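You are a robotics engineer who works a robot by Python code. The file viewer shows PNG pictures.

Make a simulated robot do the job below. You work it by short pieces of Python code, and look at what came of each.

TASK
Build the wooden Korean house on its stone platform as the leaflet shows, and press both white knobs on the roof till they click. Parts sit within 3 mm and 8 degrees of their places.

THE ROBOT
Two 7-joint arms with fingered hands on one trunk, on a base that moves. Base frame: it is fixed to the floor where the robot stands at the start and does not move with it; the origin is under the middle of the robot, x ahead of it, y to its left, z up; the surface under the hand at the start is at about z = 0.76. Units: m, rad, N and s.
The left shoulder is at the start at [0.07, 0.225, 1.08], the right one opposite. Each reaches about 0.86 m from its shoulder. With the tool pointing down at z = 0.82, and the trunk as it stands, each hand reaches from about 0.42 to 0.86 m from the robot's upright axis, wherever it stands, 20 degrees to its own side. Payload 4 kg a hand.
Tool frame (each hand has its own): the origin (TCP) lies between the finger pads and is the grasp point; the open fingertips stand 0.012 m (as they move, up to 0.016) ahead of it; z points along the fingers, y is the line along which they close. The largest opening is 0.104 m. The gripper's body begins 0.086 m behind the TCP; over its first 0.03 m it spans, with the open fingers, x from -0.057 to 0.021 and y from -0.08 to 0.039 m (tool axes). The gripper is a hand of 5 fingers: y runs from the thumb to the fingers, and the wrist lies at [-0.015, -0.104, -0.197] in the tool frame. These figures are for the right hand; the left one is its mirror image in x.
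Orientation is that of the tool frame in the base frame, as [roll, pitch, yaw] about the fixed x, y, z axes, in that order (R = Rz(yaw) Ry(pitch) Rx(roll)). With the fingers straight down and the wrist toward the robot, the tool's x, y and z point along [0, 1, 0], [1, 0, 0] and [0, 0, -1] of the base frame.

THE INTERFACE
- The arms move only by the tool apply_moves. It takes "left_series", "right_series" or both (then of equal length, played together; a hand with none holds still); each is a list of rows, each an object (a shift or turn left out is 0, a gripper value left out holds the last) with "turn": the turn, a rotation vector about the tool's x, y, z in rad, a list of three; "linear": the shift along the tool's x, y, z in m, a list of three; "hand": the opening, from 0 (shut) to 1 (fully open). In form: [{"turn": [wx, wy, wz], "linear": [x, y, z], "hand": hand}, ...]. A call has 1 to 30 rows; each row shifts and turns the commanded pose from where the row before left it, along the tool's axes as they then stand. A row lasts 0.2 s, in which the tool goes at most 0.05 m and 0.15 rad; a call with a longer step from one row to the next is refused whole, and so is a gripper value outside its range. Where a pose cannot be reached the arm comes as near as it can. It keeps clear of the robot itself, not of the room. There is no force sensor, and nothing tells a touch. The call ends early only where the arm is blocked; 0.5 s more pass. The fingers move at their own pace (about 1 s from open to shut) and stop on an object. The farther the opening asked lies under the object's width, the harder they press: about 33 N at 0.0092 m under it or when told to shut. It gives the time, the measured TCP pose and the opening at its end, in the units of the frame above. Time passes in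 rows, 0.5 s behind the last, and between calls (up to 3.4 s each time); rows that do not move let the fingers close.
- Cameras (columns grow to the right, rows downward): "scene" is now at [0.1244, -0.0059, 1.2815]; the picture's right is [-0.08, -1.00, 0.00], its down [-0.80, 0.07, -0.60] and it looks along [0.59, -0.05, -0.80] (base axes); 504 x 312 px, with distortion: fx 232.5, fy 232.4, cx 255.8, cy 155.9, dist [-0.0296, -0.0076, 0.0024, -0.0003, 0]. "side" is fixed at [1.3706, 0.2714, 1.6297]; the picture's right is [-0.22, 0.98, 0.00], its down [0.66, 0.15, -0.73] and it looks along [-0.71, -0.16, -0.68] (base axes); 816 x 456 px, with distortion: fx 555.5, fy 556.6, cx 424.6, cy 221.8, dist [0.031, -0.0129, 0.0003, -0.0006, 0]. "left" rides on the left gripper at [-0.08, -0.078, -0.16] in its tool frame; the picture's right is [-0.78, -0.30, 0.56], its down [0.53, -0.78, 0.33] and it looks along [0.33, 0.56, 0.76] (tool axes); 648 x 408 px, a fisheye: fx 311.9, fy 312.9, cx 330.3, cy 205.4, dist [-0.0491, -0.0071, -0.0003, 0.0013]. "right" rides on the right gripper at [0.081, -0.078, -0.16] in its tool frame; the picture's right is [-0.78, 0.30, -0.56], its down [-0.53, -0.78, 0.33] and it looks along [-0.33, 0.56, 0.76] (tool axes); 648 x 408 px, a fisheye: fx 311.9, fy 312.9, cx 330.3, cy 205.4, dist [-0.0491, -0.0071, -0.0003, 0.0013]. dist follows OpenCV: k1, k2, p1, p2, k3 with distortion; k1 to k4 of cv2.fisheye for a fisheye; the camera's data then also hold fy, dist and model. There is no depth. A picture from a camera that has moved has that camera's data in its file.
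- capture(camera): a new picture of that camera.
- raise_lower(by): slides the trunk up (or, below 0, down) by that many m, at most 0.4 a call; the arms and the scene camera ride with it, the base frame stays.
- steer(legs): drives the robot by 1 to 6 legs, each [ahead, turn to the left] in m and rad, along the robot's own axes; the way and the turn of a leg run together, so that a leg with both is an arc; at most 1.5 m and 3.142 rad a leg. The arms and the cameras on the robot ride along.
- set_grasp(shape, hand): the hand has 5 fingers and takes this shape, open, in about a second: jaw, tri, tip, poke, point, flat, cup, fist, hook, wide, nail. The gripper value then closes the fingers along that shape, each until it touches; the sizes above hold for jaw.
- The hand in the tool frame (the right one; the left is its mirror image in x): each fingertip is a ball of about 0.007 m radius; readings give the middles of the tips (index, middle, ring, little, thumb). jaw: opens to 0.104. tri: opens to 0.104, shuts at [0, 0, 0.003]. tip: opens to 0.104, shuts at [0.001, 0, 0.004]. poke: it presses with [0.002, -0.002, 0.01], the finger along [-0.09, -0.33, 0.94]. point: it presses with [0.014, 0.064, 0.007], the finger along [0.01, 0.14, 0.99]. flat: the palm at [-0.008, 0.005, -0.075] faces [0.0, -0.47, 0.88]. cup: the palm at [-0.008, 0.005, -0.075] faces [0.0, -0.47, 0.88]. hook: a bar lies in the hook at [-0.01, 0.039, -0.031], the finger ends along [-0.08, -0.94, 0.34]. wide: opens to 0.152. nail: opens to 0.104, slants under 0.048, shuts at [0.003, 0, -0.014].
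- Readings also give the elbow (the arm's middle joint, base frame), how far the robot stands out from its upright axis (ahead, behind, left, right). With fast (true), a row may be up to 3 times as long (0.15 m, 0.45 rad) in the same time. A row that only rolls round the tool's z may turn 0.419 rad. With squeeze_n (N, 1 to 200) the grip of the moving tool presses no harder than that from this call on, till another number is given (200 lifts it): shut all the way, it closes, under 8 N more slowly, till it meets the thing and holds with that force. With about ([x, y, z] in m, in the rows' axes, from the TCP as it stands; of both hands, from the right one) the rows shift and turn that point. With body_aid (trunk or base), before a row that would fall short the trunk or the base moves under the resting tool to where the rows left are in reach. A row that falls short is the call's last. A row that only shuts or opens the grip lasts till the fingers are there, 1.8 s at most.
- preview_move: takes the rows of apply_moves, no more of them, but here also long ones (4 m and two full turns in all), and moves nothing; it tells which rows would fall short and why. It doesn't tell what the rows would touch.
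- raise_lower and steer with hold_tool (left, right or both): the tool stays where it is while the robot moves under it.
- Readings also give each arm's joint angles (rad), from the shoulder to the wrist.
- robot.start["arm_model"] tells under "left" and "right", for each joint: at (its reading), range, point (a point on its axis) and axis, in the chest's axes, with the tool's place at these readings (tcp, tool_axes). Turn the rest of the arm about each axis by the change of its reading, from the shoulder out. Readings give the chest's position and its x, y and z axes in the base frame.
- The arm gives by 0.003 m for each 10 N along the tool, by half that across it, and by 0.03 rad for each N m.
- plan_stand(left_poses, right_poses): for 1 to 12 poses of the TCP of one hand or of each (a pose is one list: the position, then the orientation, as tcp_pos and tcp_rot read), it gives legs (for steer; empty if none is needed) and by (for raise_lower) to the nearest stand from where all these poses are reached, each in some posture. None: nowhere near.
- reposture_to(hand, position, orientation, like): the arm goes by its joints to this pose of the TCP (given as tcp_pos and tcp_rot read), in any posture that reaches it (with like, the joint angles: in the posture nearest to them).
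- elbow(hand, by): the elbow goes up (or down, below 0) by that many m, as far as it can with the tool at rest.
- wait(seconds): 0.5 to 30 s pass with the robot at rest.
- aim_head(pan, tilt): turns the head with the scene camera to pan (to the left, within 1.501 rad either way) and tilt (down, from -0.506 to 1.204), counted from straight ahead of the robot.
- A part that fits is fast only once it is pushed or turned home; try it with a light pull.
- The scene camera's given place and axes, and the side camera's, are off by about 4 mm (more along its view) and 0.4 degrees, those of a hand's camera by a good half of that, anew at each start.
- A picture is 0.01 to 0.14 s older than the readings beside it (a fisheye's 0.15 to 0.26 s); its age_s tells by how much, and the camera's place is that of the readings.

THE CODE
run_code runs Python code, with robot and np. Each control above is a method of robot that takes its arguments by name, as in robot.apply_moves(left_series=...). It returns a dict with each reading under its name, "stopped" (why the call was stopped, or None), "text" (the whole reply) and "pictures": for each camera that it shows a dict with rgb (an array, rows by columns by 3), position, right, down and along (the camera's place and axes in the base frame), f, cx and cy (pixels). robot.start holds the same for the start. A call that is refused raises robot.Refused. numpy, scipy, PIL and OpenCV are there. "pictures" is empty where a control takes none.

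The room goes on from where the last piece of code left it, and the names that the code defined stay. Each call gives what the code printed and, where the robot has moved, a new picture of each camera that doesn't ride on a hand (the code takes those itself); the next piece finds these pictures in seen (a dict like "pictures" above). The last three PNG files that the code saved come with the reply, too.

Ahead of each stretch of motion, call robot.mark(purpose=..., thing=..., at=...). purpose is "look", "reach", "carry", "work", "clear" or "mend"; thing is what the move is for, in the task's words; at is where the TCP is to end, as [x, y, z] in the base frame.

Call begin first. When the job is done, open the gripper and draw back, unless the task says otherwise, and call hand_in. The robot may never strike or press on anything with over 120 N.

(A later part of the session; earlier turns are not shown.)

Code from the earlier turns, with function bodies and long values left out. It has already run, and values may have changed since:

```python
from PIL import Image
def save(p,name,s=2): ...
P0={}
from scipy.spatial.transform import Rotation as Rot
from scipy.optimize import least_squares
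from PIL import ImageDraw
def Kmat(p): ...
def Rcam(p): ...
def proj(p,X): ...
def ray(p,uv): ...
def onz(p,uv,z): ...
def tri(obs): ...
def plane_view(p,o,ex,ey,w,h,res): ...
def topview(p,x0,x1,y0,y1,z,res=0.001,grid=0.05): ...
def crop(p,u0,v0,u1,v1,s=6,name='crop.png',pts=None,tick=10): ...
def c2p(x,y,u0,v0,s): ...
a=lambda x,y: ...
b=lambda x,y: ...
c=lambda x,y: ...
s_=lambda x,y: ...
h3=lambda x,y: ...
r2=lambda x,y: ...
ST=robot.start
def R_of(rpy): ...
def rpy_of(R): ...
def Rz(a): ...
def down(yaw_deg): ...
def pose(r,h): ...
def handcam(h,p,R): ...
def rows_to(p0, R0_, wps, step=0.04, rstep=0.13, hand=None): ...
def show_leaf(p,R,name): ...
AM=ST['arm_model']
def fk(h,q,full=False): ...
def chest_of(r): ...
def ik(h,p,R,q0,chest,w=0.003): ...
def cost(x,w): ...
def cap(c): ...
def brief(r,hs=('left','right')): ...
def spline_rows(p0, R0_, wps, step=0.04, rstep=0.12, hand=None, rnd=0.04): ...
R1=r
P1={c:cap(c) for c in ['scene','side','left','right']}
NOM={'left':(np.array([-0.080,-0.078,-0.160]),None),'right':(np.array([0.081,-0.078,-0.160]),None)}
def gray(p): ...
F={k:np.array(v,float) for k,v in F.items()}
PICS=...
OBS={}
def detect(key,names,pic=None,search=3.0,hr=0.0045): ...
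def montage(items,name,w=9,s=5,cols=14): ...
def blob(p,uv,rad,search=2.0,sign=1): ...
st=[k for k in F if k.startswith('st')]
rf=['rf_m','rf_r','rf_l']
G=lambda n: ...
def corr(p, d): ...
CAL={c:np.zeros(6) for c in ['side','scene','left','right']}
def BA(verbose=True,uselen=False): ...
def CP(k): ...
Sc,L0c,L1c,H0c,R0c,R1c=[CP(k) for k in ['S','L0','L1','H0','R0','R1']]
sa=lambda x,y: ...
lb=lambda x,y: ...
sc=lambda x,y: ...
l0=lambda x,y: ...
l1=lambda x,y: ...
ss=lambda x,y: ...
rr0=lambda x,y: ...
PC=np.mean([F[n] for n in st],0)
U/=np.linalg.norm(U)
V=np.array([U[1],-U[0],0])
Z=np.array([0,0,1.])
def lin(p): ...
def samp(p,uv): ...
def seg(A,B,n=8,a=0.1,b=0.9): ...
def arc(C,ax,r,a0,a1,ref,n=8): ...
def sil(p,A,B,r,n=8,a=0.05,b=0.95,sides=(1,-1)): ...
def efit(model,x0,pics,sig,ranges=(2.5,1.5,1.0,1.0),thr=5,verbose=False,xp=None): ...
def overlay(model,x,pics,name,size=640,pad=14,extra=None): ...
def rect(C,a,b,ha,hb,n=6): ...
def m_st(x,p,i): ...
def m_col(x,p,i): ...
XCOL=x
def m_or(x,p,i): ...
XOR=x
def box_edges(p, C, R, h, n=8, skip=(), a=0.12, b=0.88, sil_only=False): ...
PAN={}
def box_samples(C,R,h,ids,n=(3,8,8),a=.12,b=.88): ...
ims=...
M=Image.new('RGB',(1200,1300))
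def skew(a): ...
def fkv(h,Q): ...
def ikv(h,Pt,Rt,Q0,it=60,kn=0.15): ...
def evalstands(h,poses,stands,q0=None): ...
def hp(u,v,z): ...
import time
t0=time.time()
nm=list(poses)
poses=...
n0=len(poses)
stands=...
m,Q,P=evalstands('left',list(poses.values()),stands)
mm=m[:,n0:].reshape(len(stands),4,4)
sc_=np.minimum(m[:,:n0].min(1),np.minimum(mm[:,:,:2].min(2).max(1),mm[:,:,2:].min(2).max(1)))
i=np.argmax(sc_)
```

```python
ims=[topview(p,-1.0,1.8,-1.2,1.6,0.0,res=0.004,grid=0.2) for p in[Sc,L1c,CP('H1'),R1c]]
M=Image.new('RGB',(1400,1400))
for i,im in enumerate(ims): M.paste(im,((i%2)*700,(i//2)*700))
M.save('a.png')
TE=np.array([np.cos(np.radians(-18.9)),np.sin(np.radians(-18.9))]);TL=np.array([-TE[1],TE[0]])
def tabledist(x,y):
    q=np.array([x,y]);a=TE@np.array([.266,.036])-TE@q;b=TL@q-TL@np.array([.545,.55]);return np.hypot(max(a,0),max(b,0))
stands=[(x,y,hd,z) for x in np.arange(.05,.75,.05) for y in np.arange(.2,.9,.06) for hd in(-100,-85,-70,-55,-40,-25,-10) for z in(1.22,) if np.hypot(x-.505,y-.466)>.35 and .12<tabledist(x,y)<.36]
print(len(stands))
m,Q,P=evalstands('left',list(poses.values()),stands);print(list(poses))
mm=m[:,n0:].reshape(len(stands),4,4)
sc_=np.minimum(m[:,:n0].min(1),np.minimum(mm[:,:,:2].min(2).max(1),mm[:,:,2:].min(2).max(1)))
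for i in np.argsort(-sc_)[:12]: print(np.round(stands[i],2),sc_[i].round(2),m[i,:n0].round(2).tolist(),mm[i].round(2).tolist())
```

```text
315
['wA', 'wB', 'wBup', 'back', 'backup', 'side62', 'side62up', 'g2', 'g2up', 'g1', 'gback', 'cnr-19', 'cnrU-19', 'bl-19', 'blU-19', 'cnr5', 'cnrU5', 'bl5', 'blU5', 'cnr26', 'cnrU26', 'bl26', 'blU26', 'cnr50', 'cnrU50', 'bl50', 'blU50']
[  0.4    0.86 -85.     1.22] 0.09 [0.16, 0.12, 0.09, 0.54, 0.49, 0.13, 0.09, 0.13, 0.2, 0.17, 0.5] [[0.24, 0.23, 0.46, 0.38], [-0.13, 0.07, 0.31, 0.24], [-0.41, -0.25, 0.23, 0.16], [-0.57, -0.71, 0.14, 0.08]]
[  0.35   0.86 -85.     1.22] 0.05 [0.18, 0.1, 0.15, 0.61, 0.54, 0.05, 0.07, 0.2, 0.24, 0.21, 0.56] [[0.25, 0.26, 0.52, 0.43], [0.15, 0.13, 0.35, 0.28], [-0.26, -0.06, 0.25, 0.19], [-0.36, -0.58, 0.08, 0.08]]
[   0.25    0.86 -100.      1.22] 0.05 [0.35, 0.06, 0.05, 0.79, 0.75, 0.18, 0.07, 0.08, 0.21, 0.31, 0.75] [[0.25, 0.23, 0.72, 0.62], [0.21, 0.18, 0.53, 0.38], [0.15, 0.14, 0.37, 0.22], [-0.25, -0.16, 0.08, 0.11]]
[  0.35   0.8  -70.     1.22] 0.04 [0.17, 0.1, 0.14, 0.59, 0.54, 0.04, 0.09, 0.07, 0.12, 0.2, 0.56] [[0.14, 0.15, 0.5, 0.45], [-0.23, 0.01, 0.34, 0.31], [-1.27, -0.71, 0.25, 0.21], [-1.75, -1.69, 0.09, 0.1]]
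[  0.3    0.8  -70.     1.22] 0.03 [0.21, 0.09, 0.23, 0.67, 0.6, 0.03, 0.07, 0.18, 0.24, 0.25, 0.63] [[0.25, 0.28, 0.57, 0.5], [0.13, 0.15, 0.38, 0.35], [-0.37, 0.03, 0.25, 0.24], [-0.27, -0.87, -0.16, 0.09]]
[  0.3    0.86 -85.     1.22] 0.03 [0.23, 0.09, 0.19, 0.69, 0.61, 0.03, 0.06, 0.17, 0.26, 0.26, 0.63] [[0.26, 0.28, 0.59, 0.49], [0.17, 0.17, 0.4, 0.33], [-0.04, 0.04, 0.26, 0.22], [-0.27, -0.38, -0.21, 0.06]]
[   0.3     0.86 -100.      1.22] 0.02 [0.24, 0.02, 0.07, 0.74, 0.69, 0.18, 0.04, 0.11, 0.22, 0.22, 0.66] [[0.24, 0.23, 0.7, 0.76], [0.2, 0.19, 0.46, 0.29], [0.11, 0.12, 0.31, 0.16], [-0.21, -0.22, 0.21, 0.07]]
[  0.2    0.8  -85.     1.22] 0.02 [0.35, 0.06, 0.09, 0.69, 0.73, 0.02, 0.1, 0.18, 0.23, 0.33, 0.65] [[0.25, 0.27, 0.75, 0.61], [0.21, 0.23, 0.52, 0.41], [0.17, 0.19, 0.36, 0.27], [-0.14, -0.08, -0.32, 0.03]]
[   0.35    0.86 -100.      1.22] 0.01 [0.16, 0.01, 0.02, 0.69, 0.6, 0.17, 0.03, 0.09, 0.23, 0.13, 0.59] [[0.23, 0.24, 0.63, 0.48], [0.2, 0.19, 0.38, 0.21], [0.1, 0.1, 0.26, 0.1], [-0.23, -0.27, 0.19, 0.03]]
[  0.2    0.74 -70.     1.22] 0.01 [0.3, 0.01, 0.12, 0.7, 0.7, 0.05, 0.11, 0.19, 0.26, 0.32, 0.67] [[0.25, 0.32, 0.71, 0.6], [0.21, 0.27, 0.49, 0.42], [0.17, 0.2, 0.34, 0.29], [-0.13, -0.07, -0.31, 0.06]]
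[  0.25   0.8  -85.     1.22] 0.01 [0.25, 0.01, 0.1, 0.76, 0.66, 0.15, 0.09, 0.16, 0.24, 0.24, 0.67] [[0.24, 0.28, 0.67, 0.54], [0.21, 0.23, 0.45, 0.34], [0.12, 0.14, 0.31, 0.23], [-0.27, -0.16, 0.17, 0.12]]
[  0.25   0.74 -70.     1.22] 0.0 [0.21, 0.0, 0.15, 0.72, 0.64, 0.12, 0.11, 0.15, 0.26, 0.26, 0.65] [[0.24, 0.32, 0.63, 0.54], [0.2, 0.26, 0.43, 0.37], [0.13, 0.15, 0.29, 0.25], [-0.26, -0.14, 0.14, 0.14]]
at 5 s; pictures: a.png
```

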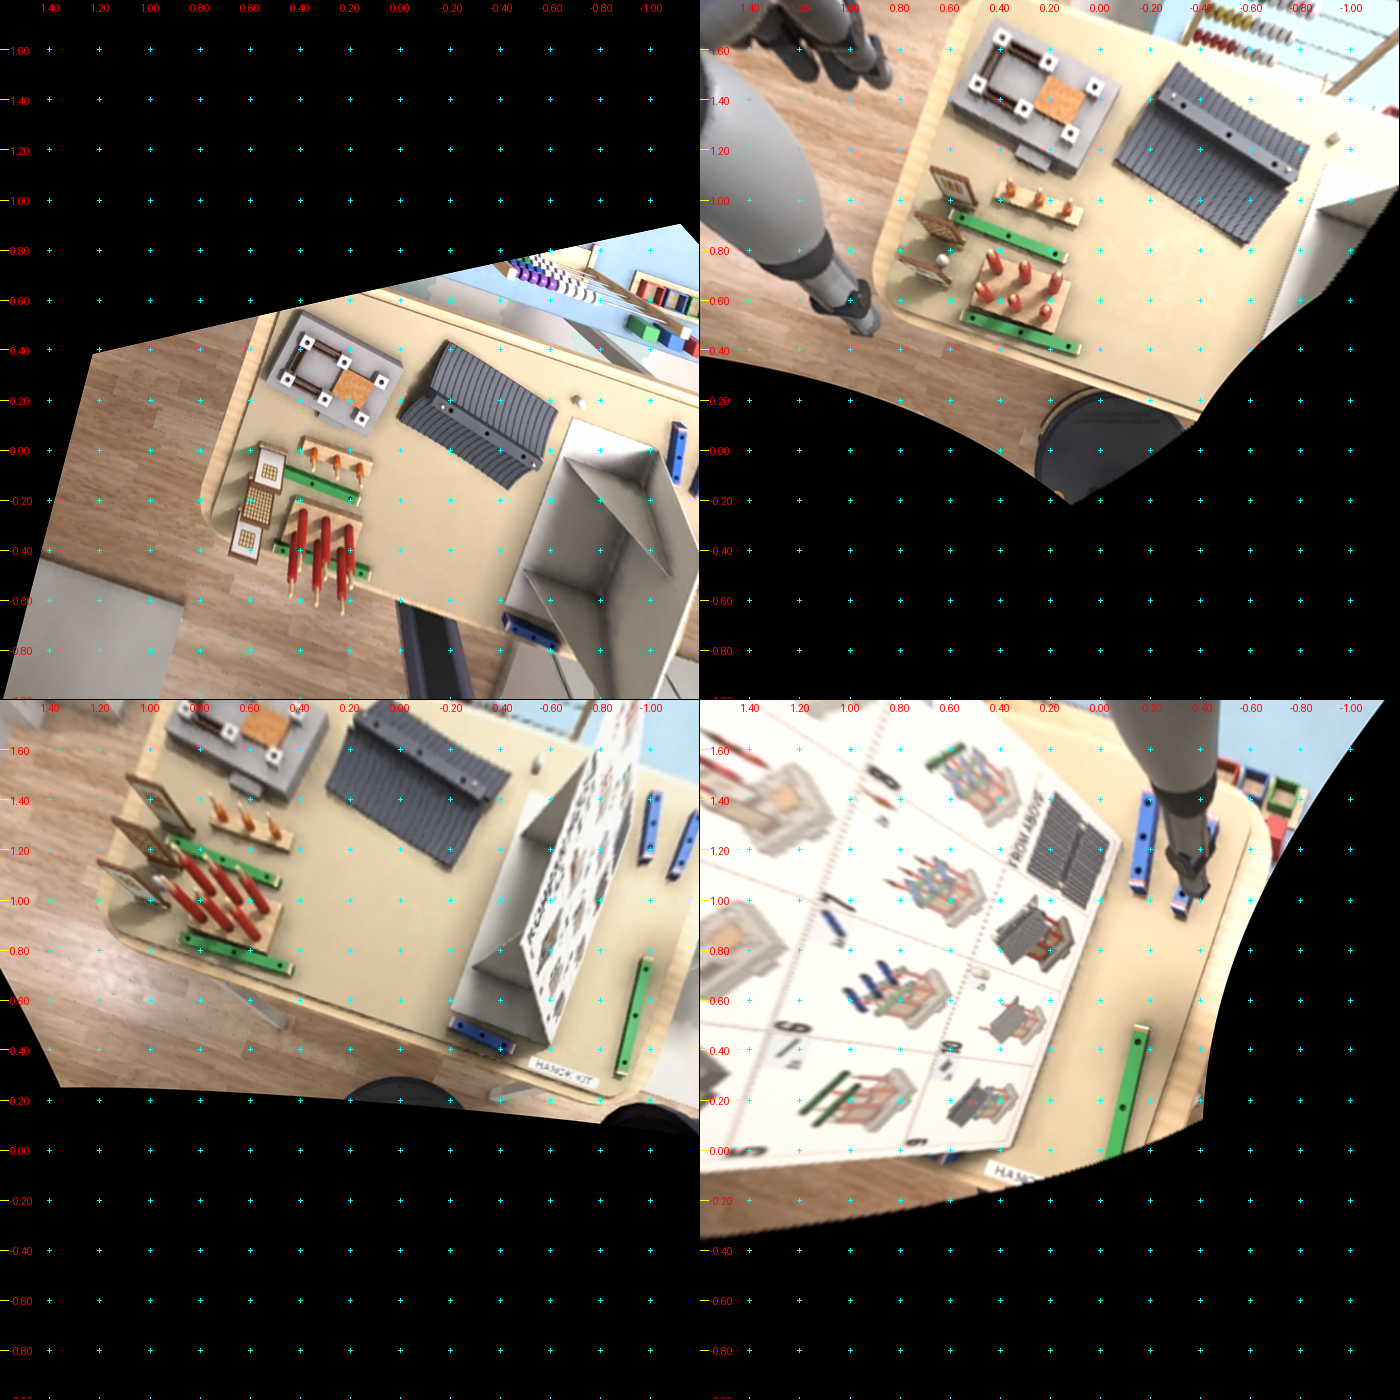

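```python
poses={'wA':([.648,.398,.848],down(-19)),'wB':([.516,.443,.848],down(-19)),'wBup':([.516,.443,.90],down(-19)),'back':(hp(.0425,.0425,.873),down(-28)),'backup':(hp(.0425,.0425,.93),down(-28)),
 'side62':(hp(.085,0,.873),down(62)),'side62up':(hp(.085,0,.95),down(62)),'g2':([.42,.294,.777],down(-16)),'g2up':([.42,.294,.83],down(-16)),'g1':([.585,.315,.777],down(-21)),'gback':(hp(0,.0425,.92),down(-28)),
 'cnr':([.447,.255,.868],down(-10)),'cnrU':([.447,.255,.91],down(-10)),'cfr':([.494,.239,.868],down(-10)),'bl':(hp(.085,.0425,.895),down(10)),'blU':(hp(.085,.0425,1.0),down(10))}
stands=[(x,y,hd,z) for x in np.arange(.04,.26,.025) for y in np.arange(-.05,.31,.05) for hd in(-30,-20,-10,0,10) for z in(1.16,1.2,1.25,1.3) if np.hypot(x-.217,y+.373)>.34 and np.hypot(x-.505,y-.466)>.35]
m,Q,P=evalstands('left',list(poses.values()),stands);print(list(poses))
sc_=m.min(1)
for i in np.argsort(-sc_)[:14]: print(np.round(stands[i],3),sc_[i].round(2),m[i].round(2).tolist())
i=np.argmax(sc_)
for n,q,pp in zip(poses,Q[i],P[i]): print(n,q.round(2),'elbow',pp[3].round(2))
```

```text
['wA', 'wB', 'wBup', 'back', 'backup', 'side62', 'side62up', 'g2', 'g2up', 'g1', 'gback', 'cnr', 'cnrU', 'cfr', 'bl', 'blU']
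[  0.09  -0.05 -30.     1.3 ] 0.13 [0.8, 0.63, 0.58, 0.14, 0.35, 0.39, 0.59, 0.23, 0.21, 0.63, 0.58, 0.22, 0.13, 0.27, 0.34, 0.57]
[ 0.215  0.2   10.     1.3  ] 0.09 [0.6, 0.27, 0.13, 0.4, 0.54, 0.14, 0.34, 0.4, 0.22, 0.65, 0.5, 0.2, 0.09, 0.3, 0.43, 0.54]
[0.19 0.25 0.   1.3 ] 0.08 [0.55, 0.23, 0.08, 0.45, 0.6, 0.15, 0.34, 0.44, 0.26, 0.65, 0.59, 0.26, 0.16, 0.36, 0.47, 0.64]
[  0.09   0.3  -30.     1.3 ] 0.08 [0.54, 0.23, 0.08, 0.5, 0.64, 0.24, 0.29, 0.41, 0.24, 0.63, 0.69, 0.23, 0.12, 0.32, 0.52, 0.71]
[  0.115   0.25  -20.      1.3  ] 0.08 [0.56, 0.25, 0.1, 0.49, 0.64, 0.26, 0.31, 0.39, 0.21, 0.63, 0.69, 0.19, 0.08, 0.28, 0.52, 0.72]
[  0.14   0.25 -10.     1.3 ] 0.07 [0.59, 0.26, 0.11, 0.39, 0.54, 0.07, 0.35, 0.42, 0.25, 0.67, 0.6, 0.24, 0.14, 0.34, 0.41, 0.62]
[  0.065   0.    -30.      1.3  ] 0.07 [0.84, 0.65, 0.61, 0.07, 0.3, 0.27, 0.49, 0.28, 0.25, 0.65, 0.53, 0.18, 0.07, 0.23, 0.27, 0.51]
[  0.165   0.25  -10.      1.3  ] 0.06 [0.51, 0.21, 0.06, 0.57, 0.7, 0.33, 0.3, 0.41, 0.23, 0.61, 0.74, 0.22, 0.11, 0.3, 0.59, 0.7]
[ 0.24  0.2  10.    1.3 ] 0.06 [0.52, 0.23, 0.08, 0.55, 0.6, 0.33, 0.33, 0.38, 0.2, 0.59, 0.56, 0.17, 0.06, 0.26, 0.52, 0.6]
[  0.065   0.25  -30.      1.3  ] 0.05 [0.62, 0.31, 0.17, 0.37, 0.53, 0.15, 0.36, 0.38, 0.2, 0.66, 0.61, 0.17, 0.05, 0.27, 0.41, 0.62]
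[  0.165   0.3   -10.      1.3  ] 0.05 [0.53, 0.2, 0.05, 0.48, 0.62, 0.12, 0.31, 0.48, 0.31, 0.67, 0.64, 0.33, 0.23, 0.42, 0.48, 0.68]
[  0.14   0.25 -20.     1.3 ] 0.05 [0.48, 0.2, 0.05, 0.65, 0.78, 0.37, 0.29, 0.38, 0.2, 0.57, 0.83, 0.17, 0.05, 0.25, 0.68, 0.69]
[0.19 0.2  0.   1.3 ] 0.05 [0.55, 0.25, 0.11, 0.52, 0.66, 0.32, 0.34, 0.38, 0.2, 0.61, 0.7, 0.17, 0.05, 0.26, 0.55, 0.74]
[  0.115   0.3   -20.      1.3  ] 0.05 [0.57, 0.23, 0.08, 0.41, 0.57, 0.05, 0.32, 0.46, 0.28, 0.67, 0.6, 0.29, 0.19, 0.39, 0.42, 0.63]
wA [-0.34  0.51  1.04  1.41  1.02 -1.21 -0.84] elbow [-0.01  0.4  -0.27]
wB [-0.52  0.3   1.32  1.55  1.13 -1.34 -1.06] elbow [-0.08  0.34 -0.27]
wBup [-0.58  0.33  1.37  1.67  1.17 -1.42 -0.95] elbow [-0.09  0.35 -0.26]
back [ 0.53  0.88  0.07  0.59  1.19 -0.96 -0.9 ] elbow [ 0.19  0.48 -0.17]
backup [ 0.46  0.99  0.02  0.8   1.24 -1.03 -0.72] elbow [ 0.17  0.5  -0.15]
side62 [ 0.49  0.88 -0.19  0.84  0.23 -1.23  1.31] elbow [ 0.19  0.48 -0.18]
side62up [ 0.56  1.1  -0.45  1.04  0.52 -1.36  1.41] elbow [ 0.17  0.52 -0.12]
g2 [-0.71 -0.17  1.02  1.91  1.06 -0.99 -1.  ] elbow [-0.14  0.19 -0.26]
g2up [-0.71 -0.2   1.12  2.07  1.05 -1.14 -0.92] elbow [-0.14  0.18 -0.25]
g1 [-0.4   0.22  0.95  1.6   0.93 -1.08 -0.87] elbow [-0.04  0.31 -0.3 ]
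gback [ 0.29  0.99  0.02  1.03  1.23 -0.98 -0.52] elbow [ 0.14  0.5  -0.17]
cnr [-0.75 -0.18  0.99  2.27  0.85 -1.1  -0.56] elbow [-0.15  0.18 -0.25]
cnrU [-0.73 -0.17  1.08  2.38  0.88 -1.24 -0.51] elbow [-0.14  0.19 -0.25]
cfr [-0.67 -0.06  0.9   2.25  0.72 -1.13 -0.4 ] elbow [-0.13  0.22 -0.27]
bl [ 0.45  0.94 -0.04  0.79  0.75 -0.85  0.16] elbow [ 0.17  0.49 -0.17]
blU [ 0.46  1.14 -0.15  1.02  0.88 -1.02  0.3 ] elbow [ 0.15  0.52 -0.12]
at 5 s; pictures: none, as the robot has not moved
```

```python
robot.mark(purpose='reach',thing='window wall panel',at=[0.648,0.398,0.85])
r=robot.raise_lower(by=0.09)
r=robot.steer(legs=[[0.0,-0.32],[0.108,-0.20]]);brief(r)
r=robot.set_grasp(shape='tri',hand='left');brief(r);print(r['left_fingertips'],r['left_shape'])
R2=r;P2={c:cap(c) for c in['left','right','side','scene']}
save(P2['left'],'a.png');save(P2['right'],'b.png')
```

```text
t 9.5 stopped None base [0.0935, -0.0471, -0.521] chest [0.095, -0.0425, 1.2895]
  left [0.6698, 0.0406, 1.2895] [-3.141, -0.001, 1.051] open 0.1037 elb [0.5462, 0.287, 1.2394] q [1.141, 1.054, -0.262, 2.016, 1.257, -2.007, 0.572]
  right [0.2794, -0.7285, 1.1048] [2.75, -0.146, 1.946] open 0.1034 elb [-0.0494, -0.578, 1.2041] q [0.499, 1.241, -0.197, 1.131, 2.176, -1.452, -1.145]
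t 10.4 stopped None base [0.0934, -0.047, -0.521] chest [0.0955, -0.0424, 1.2901]
  left [0.671, 0.0397, 1.2893] [-3.141, -0.001, 1.051] open 0.1019 elb [0.5462, 0.287, 1.2394] q [1.14, 1.054, -0.262, 2.016, 1.257, -2.007, 0.571]
  right [0.2814, -0.7289, 1.1039] [2.75, -0.147, 1.947] open 0.1034 elb [-0.049, -0.5758, 1.201] q [0.499, 1.243, -0.195, 1.133, 2.178, -1.45, -1.145]
[[-0.0091, 0.0577, 0.0029], [0.0092, 0.0593, 0.0037], [0.0251, -0.0082, -0.0498], [0.0369, -0.009, -0.0558], [-0.0003, -0.0593, 0.0015]] tri
at 10 s; pictures: scene, side, a.png, b.png
```

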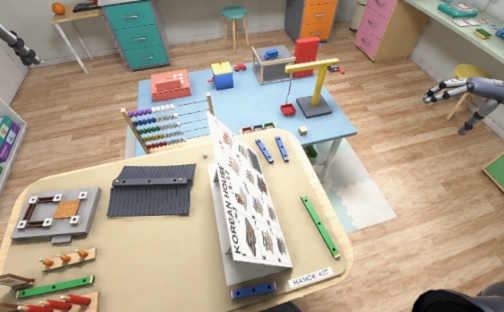

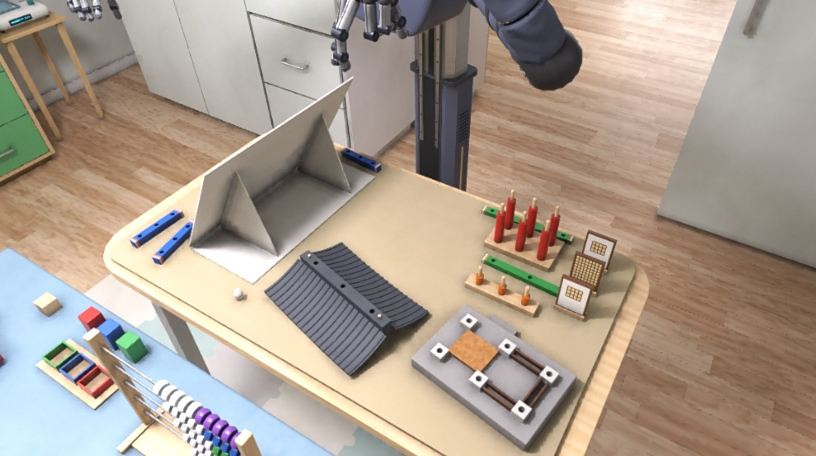

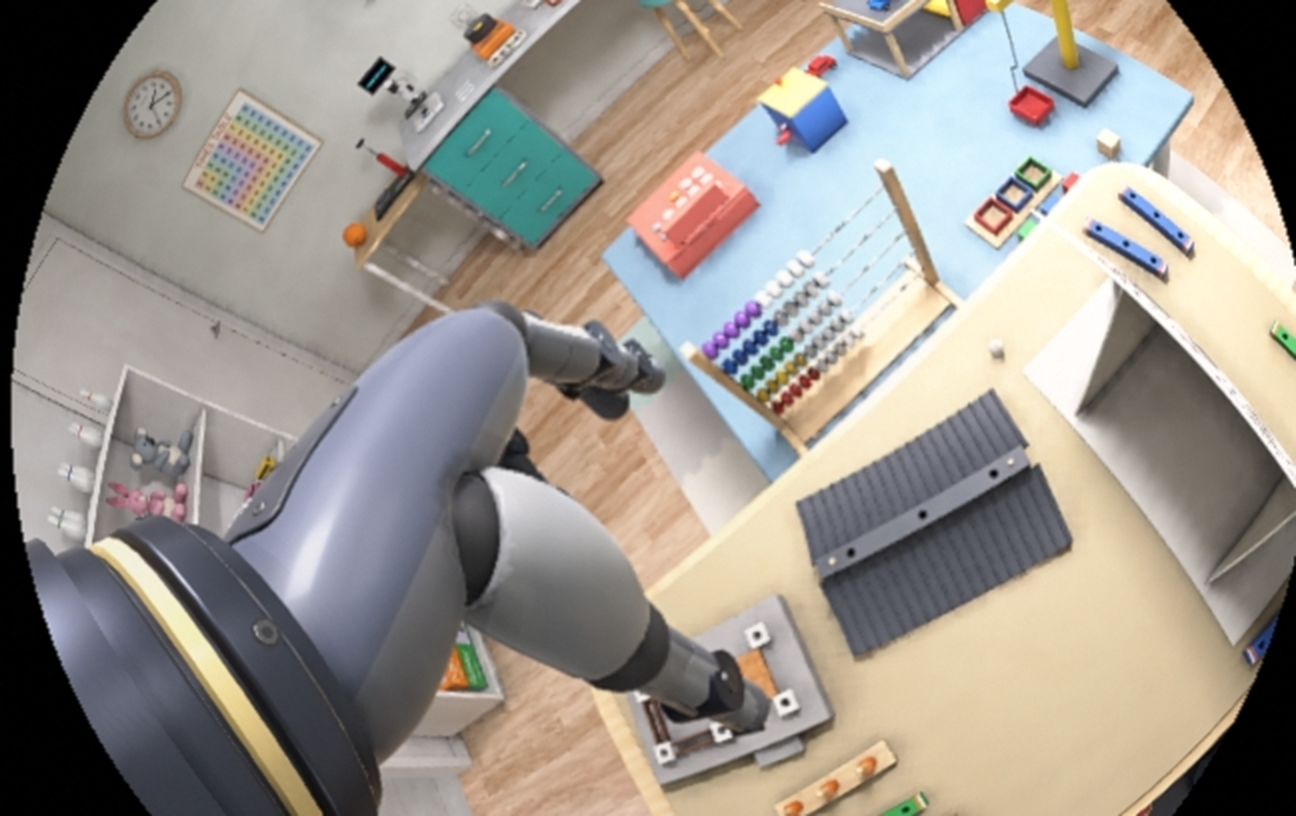

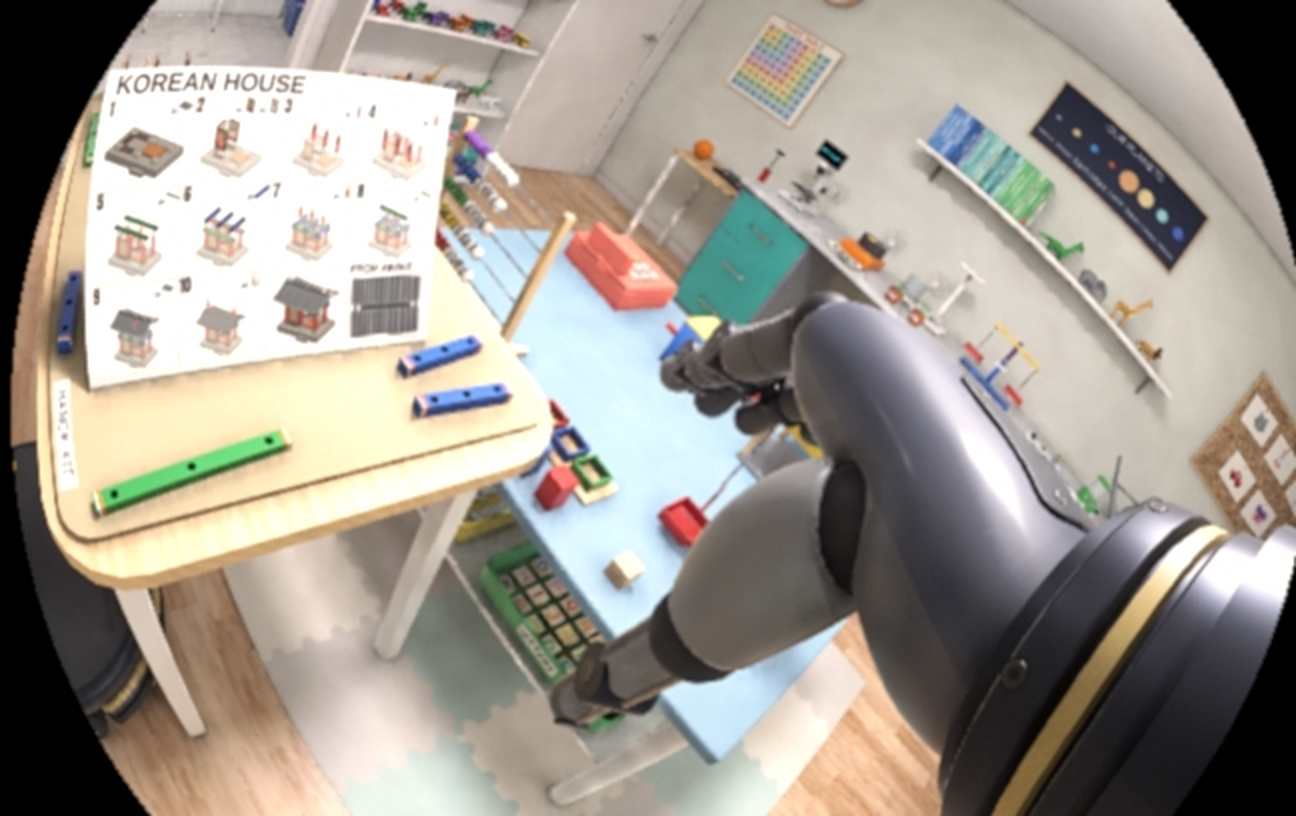

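```python
def pnp(p,cam,names,search=3.0,sp=.003,sr=.004,show=None,hr=0.004):
    # p: raw picture; returns corrected picture, delta and the observations
    d=np.zeros(6)
    for sr_ in(search,1.2):
        q=corr(p,CAL[cam]+d);ob=detect(None,names,pic=q,search=sr_,hr=hr)
        if len(ob)<2: return q,d,ob
        X=np.array([F[n] for n in ob]);uv=np.array(list(ob.values()))
        def res(d):
            e=(proj(corr(p,CAL[cam]+d),X)-uv)/.15;e=e/np.sqrt(np.sqrt(1+(e**2).sum(1,keepdims=True)/3))
            return np.r_[e.ravel(),d/np.array([sp]*3+[sr]*3)]
        d=least_squares(res,d,x_scale=.001).x
    q=corr(p,CAL[cam]+d);e=proj(q,X)-uv;good={n:ob[n] for n,x in zip(ob,e) if np.linalg.norm(x)<.5}
    pnp.info='%s n=%d/%d rms %.2f shift(mm) %s turn(mrad) %s bad %s'%(cam,len(good),len(ob),np.sqrt(np.mean([x@x/2 for x in e if x@x<.25] or [9])),((q['position']-corr(p,CAL[cam])['position'])*1000).round(1),(Rcam(p).T@d[3:]*1000).round(1),[n for n in ob if n not in good])
    if show: montage([(n,q,c) for n,c in ob.items()],show)
    return q,d,good
q,d,ob=pnp(P2['left'],'left',['st_fl','st_fr','st_br']+rf+G('b1')+G('b2')+['g1r'],show='a.png');print(pnp.info);PICS['L2']=('left',P2['left']);OBS['L2']=ob
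q,d,ob=pnp(P2['right'],'right',G('b1')+G('b2')+G('g3'),show='b.png');print(pnp.info);PICS['R2']=('right',P2['right']);OBS['R2']=ob
q,d,ob=pnp(P2['scene'],'scene',st+rf+G('g1')+G('b3')+G('g3'));print(pnp.info);PICS['H2']=('scene',P2['scene']);OBS['H2']=ob
print(np.abs(P2['side']['rgb'].astype(int)-P1['side']['rgb'])[300:,400:].mean())
```

```text
left n=12/12 rms 0.07 shift(mm) [-1.2  2.7  0.8] turn(mrad) [-2.6  0.1  0.6] bad []
right n=9/9 rms 0.15 shift(mm) [-0.6  0.   1.3] turn(mrad) [ 0.5  0.6 -0.7] bad []
scene n=18/18 rms 0.08 shift(mm) [-1.3  0.5  0.6] turn(mrad) [ 0.6 -0.8  0. ] bad []
2.4249979454306376
at 10 s; pictures: a.png, b.png
```

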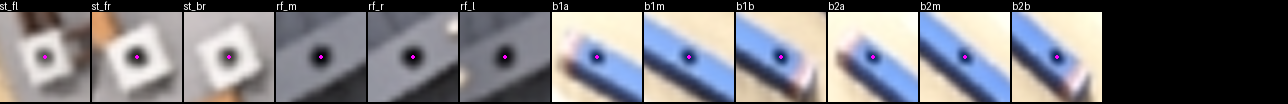

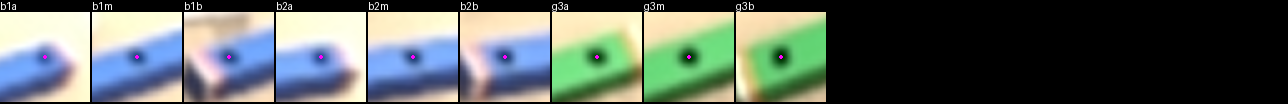

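```python
CMD={}
def est_pose(r,h,pic=None):
    p,R=pose(r,h);cp,cR=chest_of(r);a_,b_=fk(h,r[h+'_joint angles']);ps=[p,cp+cR@a_]
    if pic is not None: ps.append(pic['position']-R@NOM[h][0])
    return np.mean(ps,0),R
def sync(r,h,pic=None): CMD[h]=est_pose(r,h,pic)
def apply(h,rows,quiet=False,**kw):
    global LAST
    for i in range(0,len(rows),30):
        part=rows[i:i+30];r=robot.apply_moves(**{h+'_series':part},**kw);LAST=r
        p,R=CMD[h]
        for w in part: p=p+R@np.array(w.get('linear',[0,0,0]));R=R@Rot.from_rotvec(w.get('turn',[0,0,0])).as_matrix()
        CMD[h]=(p,R);pm,Rm=est_pose(r,h)
        dev=pm-p;dr=Rot.from_matrix(Rm@R.T).as_rotvec()
        if not quiet: print('t %.1f cmd %s dev(mm) %s rot(mrad) %s open %.4f stopped %s'%(r['time'],p.round(4),(dev*1000).round(1),(dr*1000).round(0),r[h+'_opening'],r['stopped']),'q',np.round(r[h+'_joint angles'],2).tolist())
        if r['stopped'] or np.linalg.norm(dev)>0.012:
            print(r['text']);sync(r,h);raise RuntimeError('stopped or short')
    return r
def go(h,wps,hand=None,step=0.04,rstep=0.12,rnd=0.04,check=True,hand_from=0,**kw):
    rows=spline_rows(*CMD[h],wps,step=step,rstep=rstep,rnd=rnd)
    if hand is not None:
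        for w in rows[hand_from:]: w['hand']=float(hand)
    if check:
        t=robot.preview_move(**{h+'_series':rows[:30]})['text']
        if 'every row is in reach' not in t: print(t);raise RuntimeError('not in reach')
    return apply(h,rows,**kw)
def mark(purpose,thing,at): robot.mark(purpose=purpose,thing=thing,at=[float(round(v,4)) for v in at])
sync(R2,'left',P2['left']);sync(R2,'right',P2['right'])
mark('reach','window wall panel',[.648,.398,.85])
r=robot.aim_head(pan=0.98,tilt=0.85)
r=go('left',[([.645,.39,.96],down(-19)),([.648,.398,.89],down(-19))],hand=0.27,step=0.045)
print(r['left_fingertips'],r['left_elbow'])
PA={c:cap(c) for c in['left','side','scene']};RA=r
save(PA['left'],'a.png');crop(PA['side'],440,100,700,340,s=5,name='b.png',tick=20)
```

```text
t 15.4 cmd [0.648 0.398 0.89 ] dev(mm) [-2.3  1.5 -2.3] rot(mrad) [ 1.  1. -2.] open 0.0294 stopped None q [-0.35, 0.5, 1.1, 1.57, 0.99, -1.35, -0.74]
[[-0.0093, 0.021, 0.003], [0.0094, 0.0205, 0.0035], [0.0252, -0.0068, -0.0557], [0.0356, -0.0075, -0.062], [0.0006, -0.0225, 0.0021]] [0.2779, 0.3141, 1.0209]
at 15 s; pictures: scene, side, a.png, b.png
```

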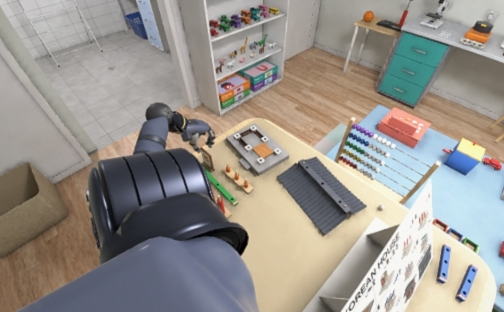

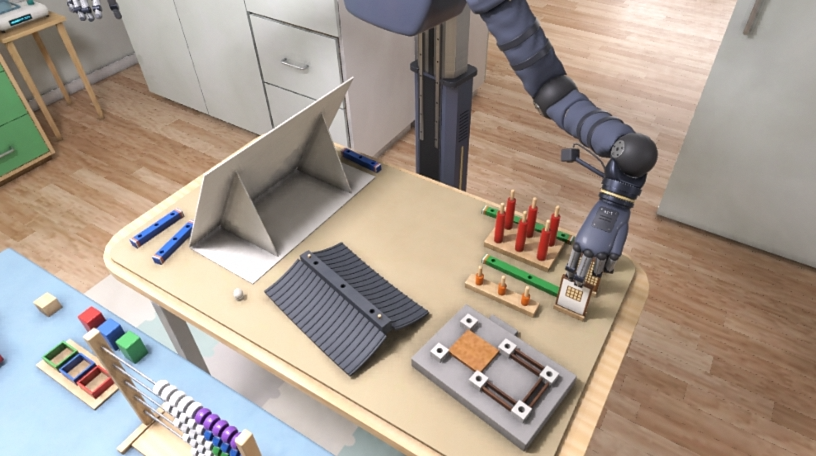

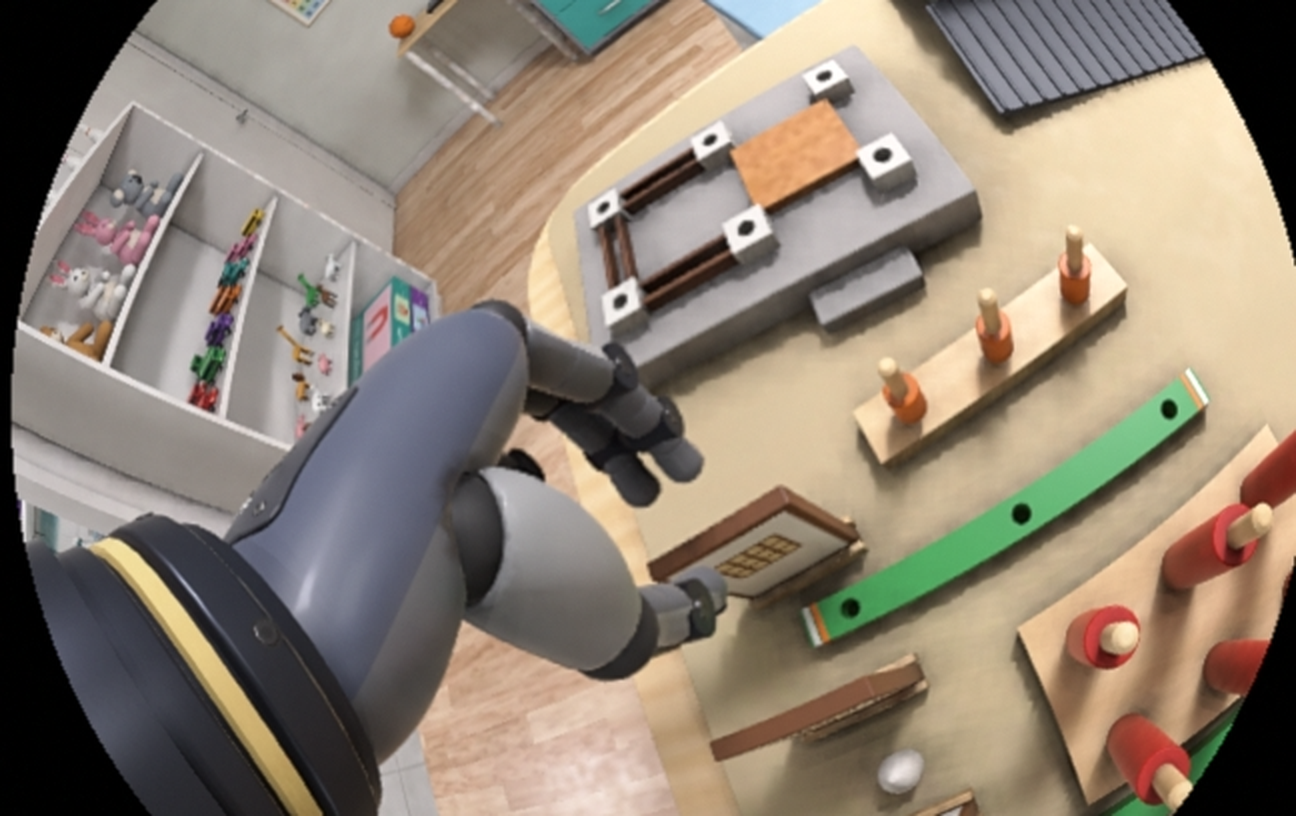

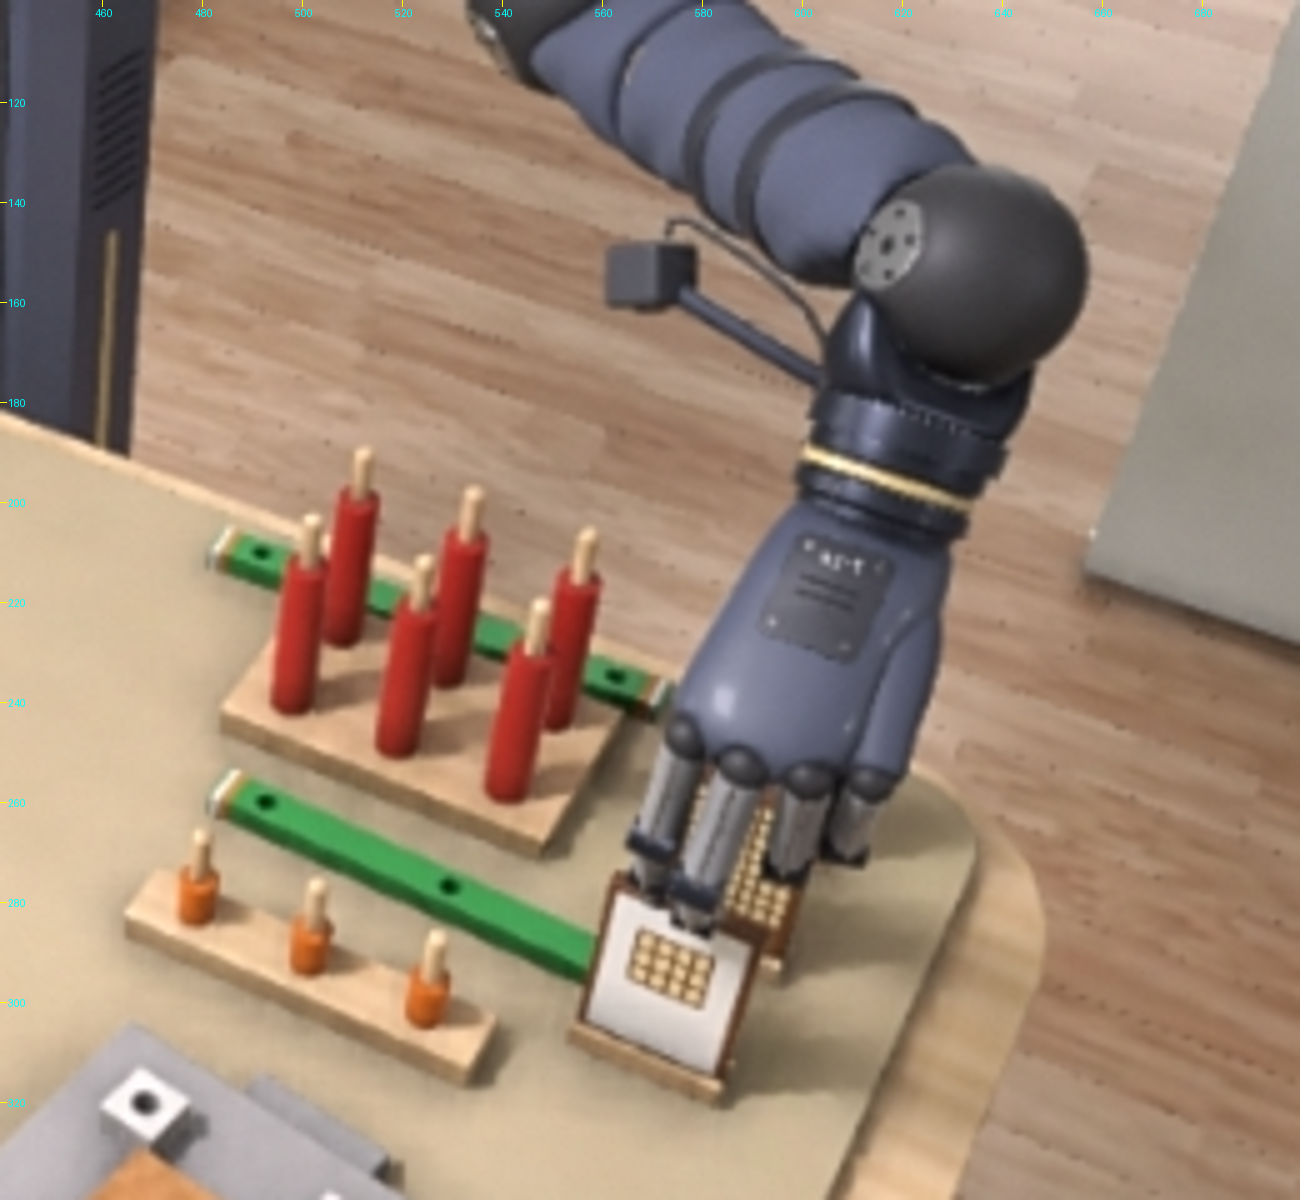

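```python
q,d,ob=pnp(PA['left'],'left',st+G('g1'),search=4);print(pnp.info);PICS['L3']=('left',PA['left']);OBS['L3']=ob
q,d,ob=pnp(PA['scene'],'scene',st+rf+G('b1')+G('b2'));print(pnp.info);PICS['H3']=('scene',PA['scene']);OBS['H3']=ob
s=BA(uselen=True)
for n in st+['g1m']: print(n,F[n].round(4))
# nominal camera mount in the tool frame, from several readings
MT={}
for h,prs in dict(left=[(ST,P0),(R1,P1),(R2,P2),(RA,PA)],right=[(ST,P0),(R1,P1),(R2,P2)]).items():
    MT[h]=Rot.from_matrix(np.array([Rcam(P_[h])@pose(r_,h)[1] for r_,P_ in prs])).mean().as_matrix()
    print(h,np.array([pose(r_,h)[1].T@(P_[h]['position']-pose(r_,h)[0]) for r_,P_ in prs]).round(4).tolist())
def toolcam(h,pic):
    # the hand camera in its tool frame, with the mount correction
    q=dict(pic);q['position']=NOM[h][0].copy();q['right'],q['down'],q['along']=MT[h];return corr(q,CAL[h])
def tool_from_cam(h,q):
    t=toolcam(h,q);R=Rcam(q).T@Rcam(t);return q['position']-R@t['position'],R
pv,Rv=tool_from_cam('left',CP('L3'));print('tcp by vision',pv.round(4),Rot.from_matrix(Rv@down(-19).T).as_rotvec().round(4),'reading',est_pose(RA,'left',PA['left'])[0].round(4))
def sph(p,C,r,a0=0,a1=330,n=12,ref=np.array([0,0,1.])):
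    return arc(np.array(C),np.array(C)-p['position'],r,a0,a1,ref,n)
tc=toolcam('left',PA['left']);tips=np.array(RA['left_fingertips'])
def m_t(x,p,i): return np.concatenate([sph(p,tips[k],.007,n=24) for k in(0,1,4)])
overlay(m_t,None,[tc],'a.png',size=1000,pad=25)
```

```text
left n=9/9 rms 0.09 shift(mm) [1.7 1.1 1. ] turn(mrad) [-3.2  2.5 -1.4] bad []
scene n=15/15 rms 0.08 shift(mm) [ 1.2  0.9 -0.3] turn(mrad) [-1.7  0.2 -0.4] bad []
side [ 2.1 -1.4 -4.5  3.  -0.4  1.6]
scene [-1.3  0.6 -2.7  0.6 -2.3 -0.9]
left [-0.3  0.7  2.3 -2.2  2.4 -2.5]
right [ 1.8  3.3  0.2 -1.  -1.  -2.4]
S rms 0.09 {'b3a': [-0.2, 0.5]} [0. 0. 0. 0. 0. 0.]
H0 rms 0.07 {} [-0.1  0.  -0.   0.1 -0.1 -0.2]
H1 rms 0.05 {} [-0.1  0.1  0.1 -0.1  0.2  0.1]
L0 rms 0.07 {} [ 0.2  0.1  0.9  0.  -0.3  0.5]
L1 rms 0.06 {} [ 0.3  0.3 -0.6 -0.3  0.2 -0.1]
R0 rms 0.07 {} [ 0.4  0.2 -0.   0.1  0.1 -0.5]
R1 rms 0.04 {} [-0.5  0.5  0.3 -0.1 -0.4 -0.1]
L2 rms 0.05 {} [-0.4  0.3 -0.4 -0.5 -0.2 -0.6]
R2 rms 0.1 {} [ 0.2 -0.4 -0.3 -0.   0.2  0.5]
H2 rms 0.06 {} [-0.  -0.1 -0.4  0.2 -0.4  0.2]
L3 rms 0.06 {} [-0.2 -0.6  0.2  0.6  0.5  0.1]
H3 rms 0.08 {} [ 0.1  0.   0.3 -0.2  0.2 -0.1]
st_fl [0.8207 0.3632 0.807 ]
st_fm [0.7808 0.2882 0.8069]
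st_fr [0.7409 0.2131 0.8069]
st_bl [0.8958 0.3233 0.807 ]
st_bm [0.8559 0.2483 0.8069]
st_br [0.8161 0.1733 0.8069]
g1m [0.5837 0.3149 0.779 ]
left [[-0.082, -0.0779, -0.1606], [-0.0815, -0.0762, -0.1585], [-0.0807, -0.0776, -0.1596], [-0.0826, -0.0778, -0.1595]]
right [[0.0819, -0.0771, -0.159], [0.0809, -0.0775, -0.16], [0.0803, -0.0782, -0.1598]]
tcp by vision [0.646  0.3973 0.8864] [ 0.0024  0.0021 -0.0015] reading [0.6457 0.3988 0.8872]
at 15 s; pictures: a.png
```

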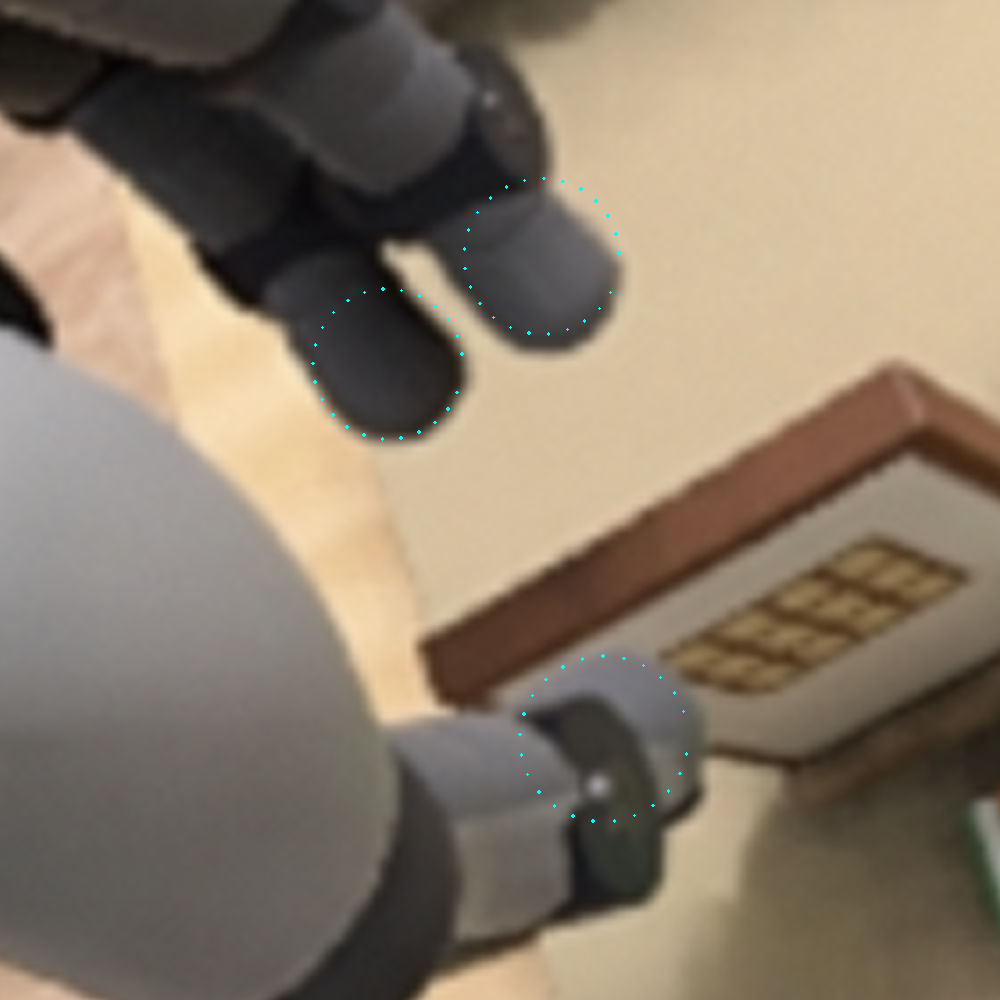

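```python
NOM['left']=(np.array([-0.0805,-0.0778,-0.160]),None);NOM['right']=(np.array([0.0807,-0.0778,-0.160]),None)
Sc,L0c,L1c,H0c,R0c,R1c,L2c,L3c=[CP(k) for k in ['S','L0','L1','H0','R0','R1','L2','L3']]
PC=np.mean([F[n] for n in st],0);U=(F['st_fl']+F['st_bl']-F['st_fr']-F['st_br']);U[2]=0;U/=np.linalg.norm(U);V=np.array([U[1],-U[0],0])
PYAW=np.degrees(np.arctan2(V[1],V[0]));print(PC,PYAW);ZS=PC[2];ZP=ZS-.015;ZT=ZS-.040
pics=[Sc,L0c,L3c,H0c,L1c];ims=[]
def pgeo(x,H=.08):
    R=Rz(x[3])@Rot.from_euler('y',x[4]).as_matrix();h=np.array([x[5],x[6],H/2]);return x[:3]-R[:,2]*H/2,R,h
for n in ['wA','d','wB']:
    x0=PAN[n].copy();x0[:3]+=[-.0014,0,-.0009];x0[5:]=[.004,.029]
    IDS=[[e for e in box_edges(p,*pgeo(x0),sil_only=True) if e[0]==2 or (e[2]==1)] for p in pics]
    def m_p(x,p,i): return box_samples(*pgeo(x),IDS[i])
    x=efit(m_p,x0,pics,[.003,.003,.003,.05,.05,.001,.002],ranges=(2,1,1));PAN[n]=x;print(n,x.round(4),np.degrees(x[3:5]).round(1),efit.rms)
    ims.append(overlay(m_p,x,pics[:3],None,size=420))
M=Image.new('RGB',(1260,1260))
for i,im in enumerate(ims): M.paste(im,(0,420*i))
M.save('a.png')
x0=XCOL.copy();x0[:2]-=.0009;x0[4::2]-=.0014
XCOL=efit(m_col,x0,[Sc,L0c,L1c,H0c,L3c],[.004]*16);print('cols',XCOL.round(4),efit.rms)
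x0=XOR.copy();x0[:2]-=.0009;x0[4::2]-=.0014
XOR=efit(m_or,x0,[Sc,L0c,L1c,R0c,L3c],[.004]*10);print('or',XOR.round(4),efit.rms)
overlay(m_or,XOR,[L3c],'b.png',size=900)
crop(L3c,280,50,400,180,s=9,name='c.png')
```

```text
[0.81837605 0.26824238 0.80692671] -27.982273575896482
wA [ 0.6466  0.3976  0.8594 -0.3284 -0.0051  0.0041  0.0289] [-18.8  -0.3] [(0.3, 27, 27), (0.1, 27, 27), (0.21, 23, 27), (0.2, 26, 27), (0.11, 27, 27)]
d [ 5.811e-01  4.203e-01  8.582e-01 -3.298e-01 -6.000e-04  3.900e-03
  2.910e-02] [-18.9  -0. ] [(0.09, 26, 27), (0.1, 27, 27), (0.13, 27, 27), (0.2, 27, 27), (0.19, 27, 27)]
wB [ 0.5154  0.4442  0.8577 -0.3115  0.0012  0.0044  0.0274] [-17.8   0.1] [(0.07, 26, 27), (0.21, 26, 27), (None, 0, 27), (0.1, 27, 27), (0.29, 27, 27)]
cols [0.7813 0.8599 0.0095 0.0041 0.4932 0.2384 0.5093 0.2857 0.5255 0.3333
 0.4456 0.2545 0.4618 0.3017 0.4777 0.3489] [(0.19, 174, 186), (0.2, 176, 186), (0.2, 182, 186), (0.2, 176, 186), (0.29, 122, 186)]
or [0.7816 0.8036 0.0077 0.0039 0.6228 0.216  0.6388 0.2634 0.6548 0.3106] [(0.1, 65, 69), (0.1, 65, 69), (0.2, 62, 69), (0.11, 63, 69), (0.11, 68, 69)]
at 15 s; pictures: a.png, b.png, c.png
```

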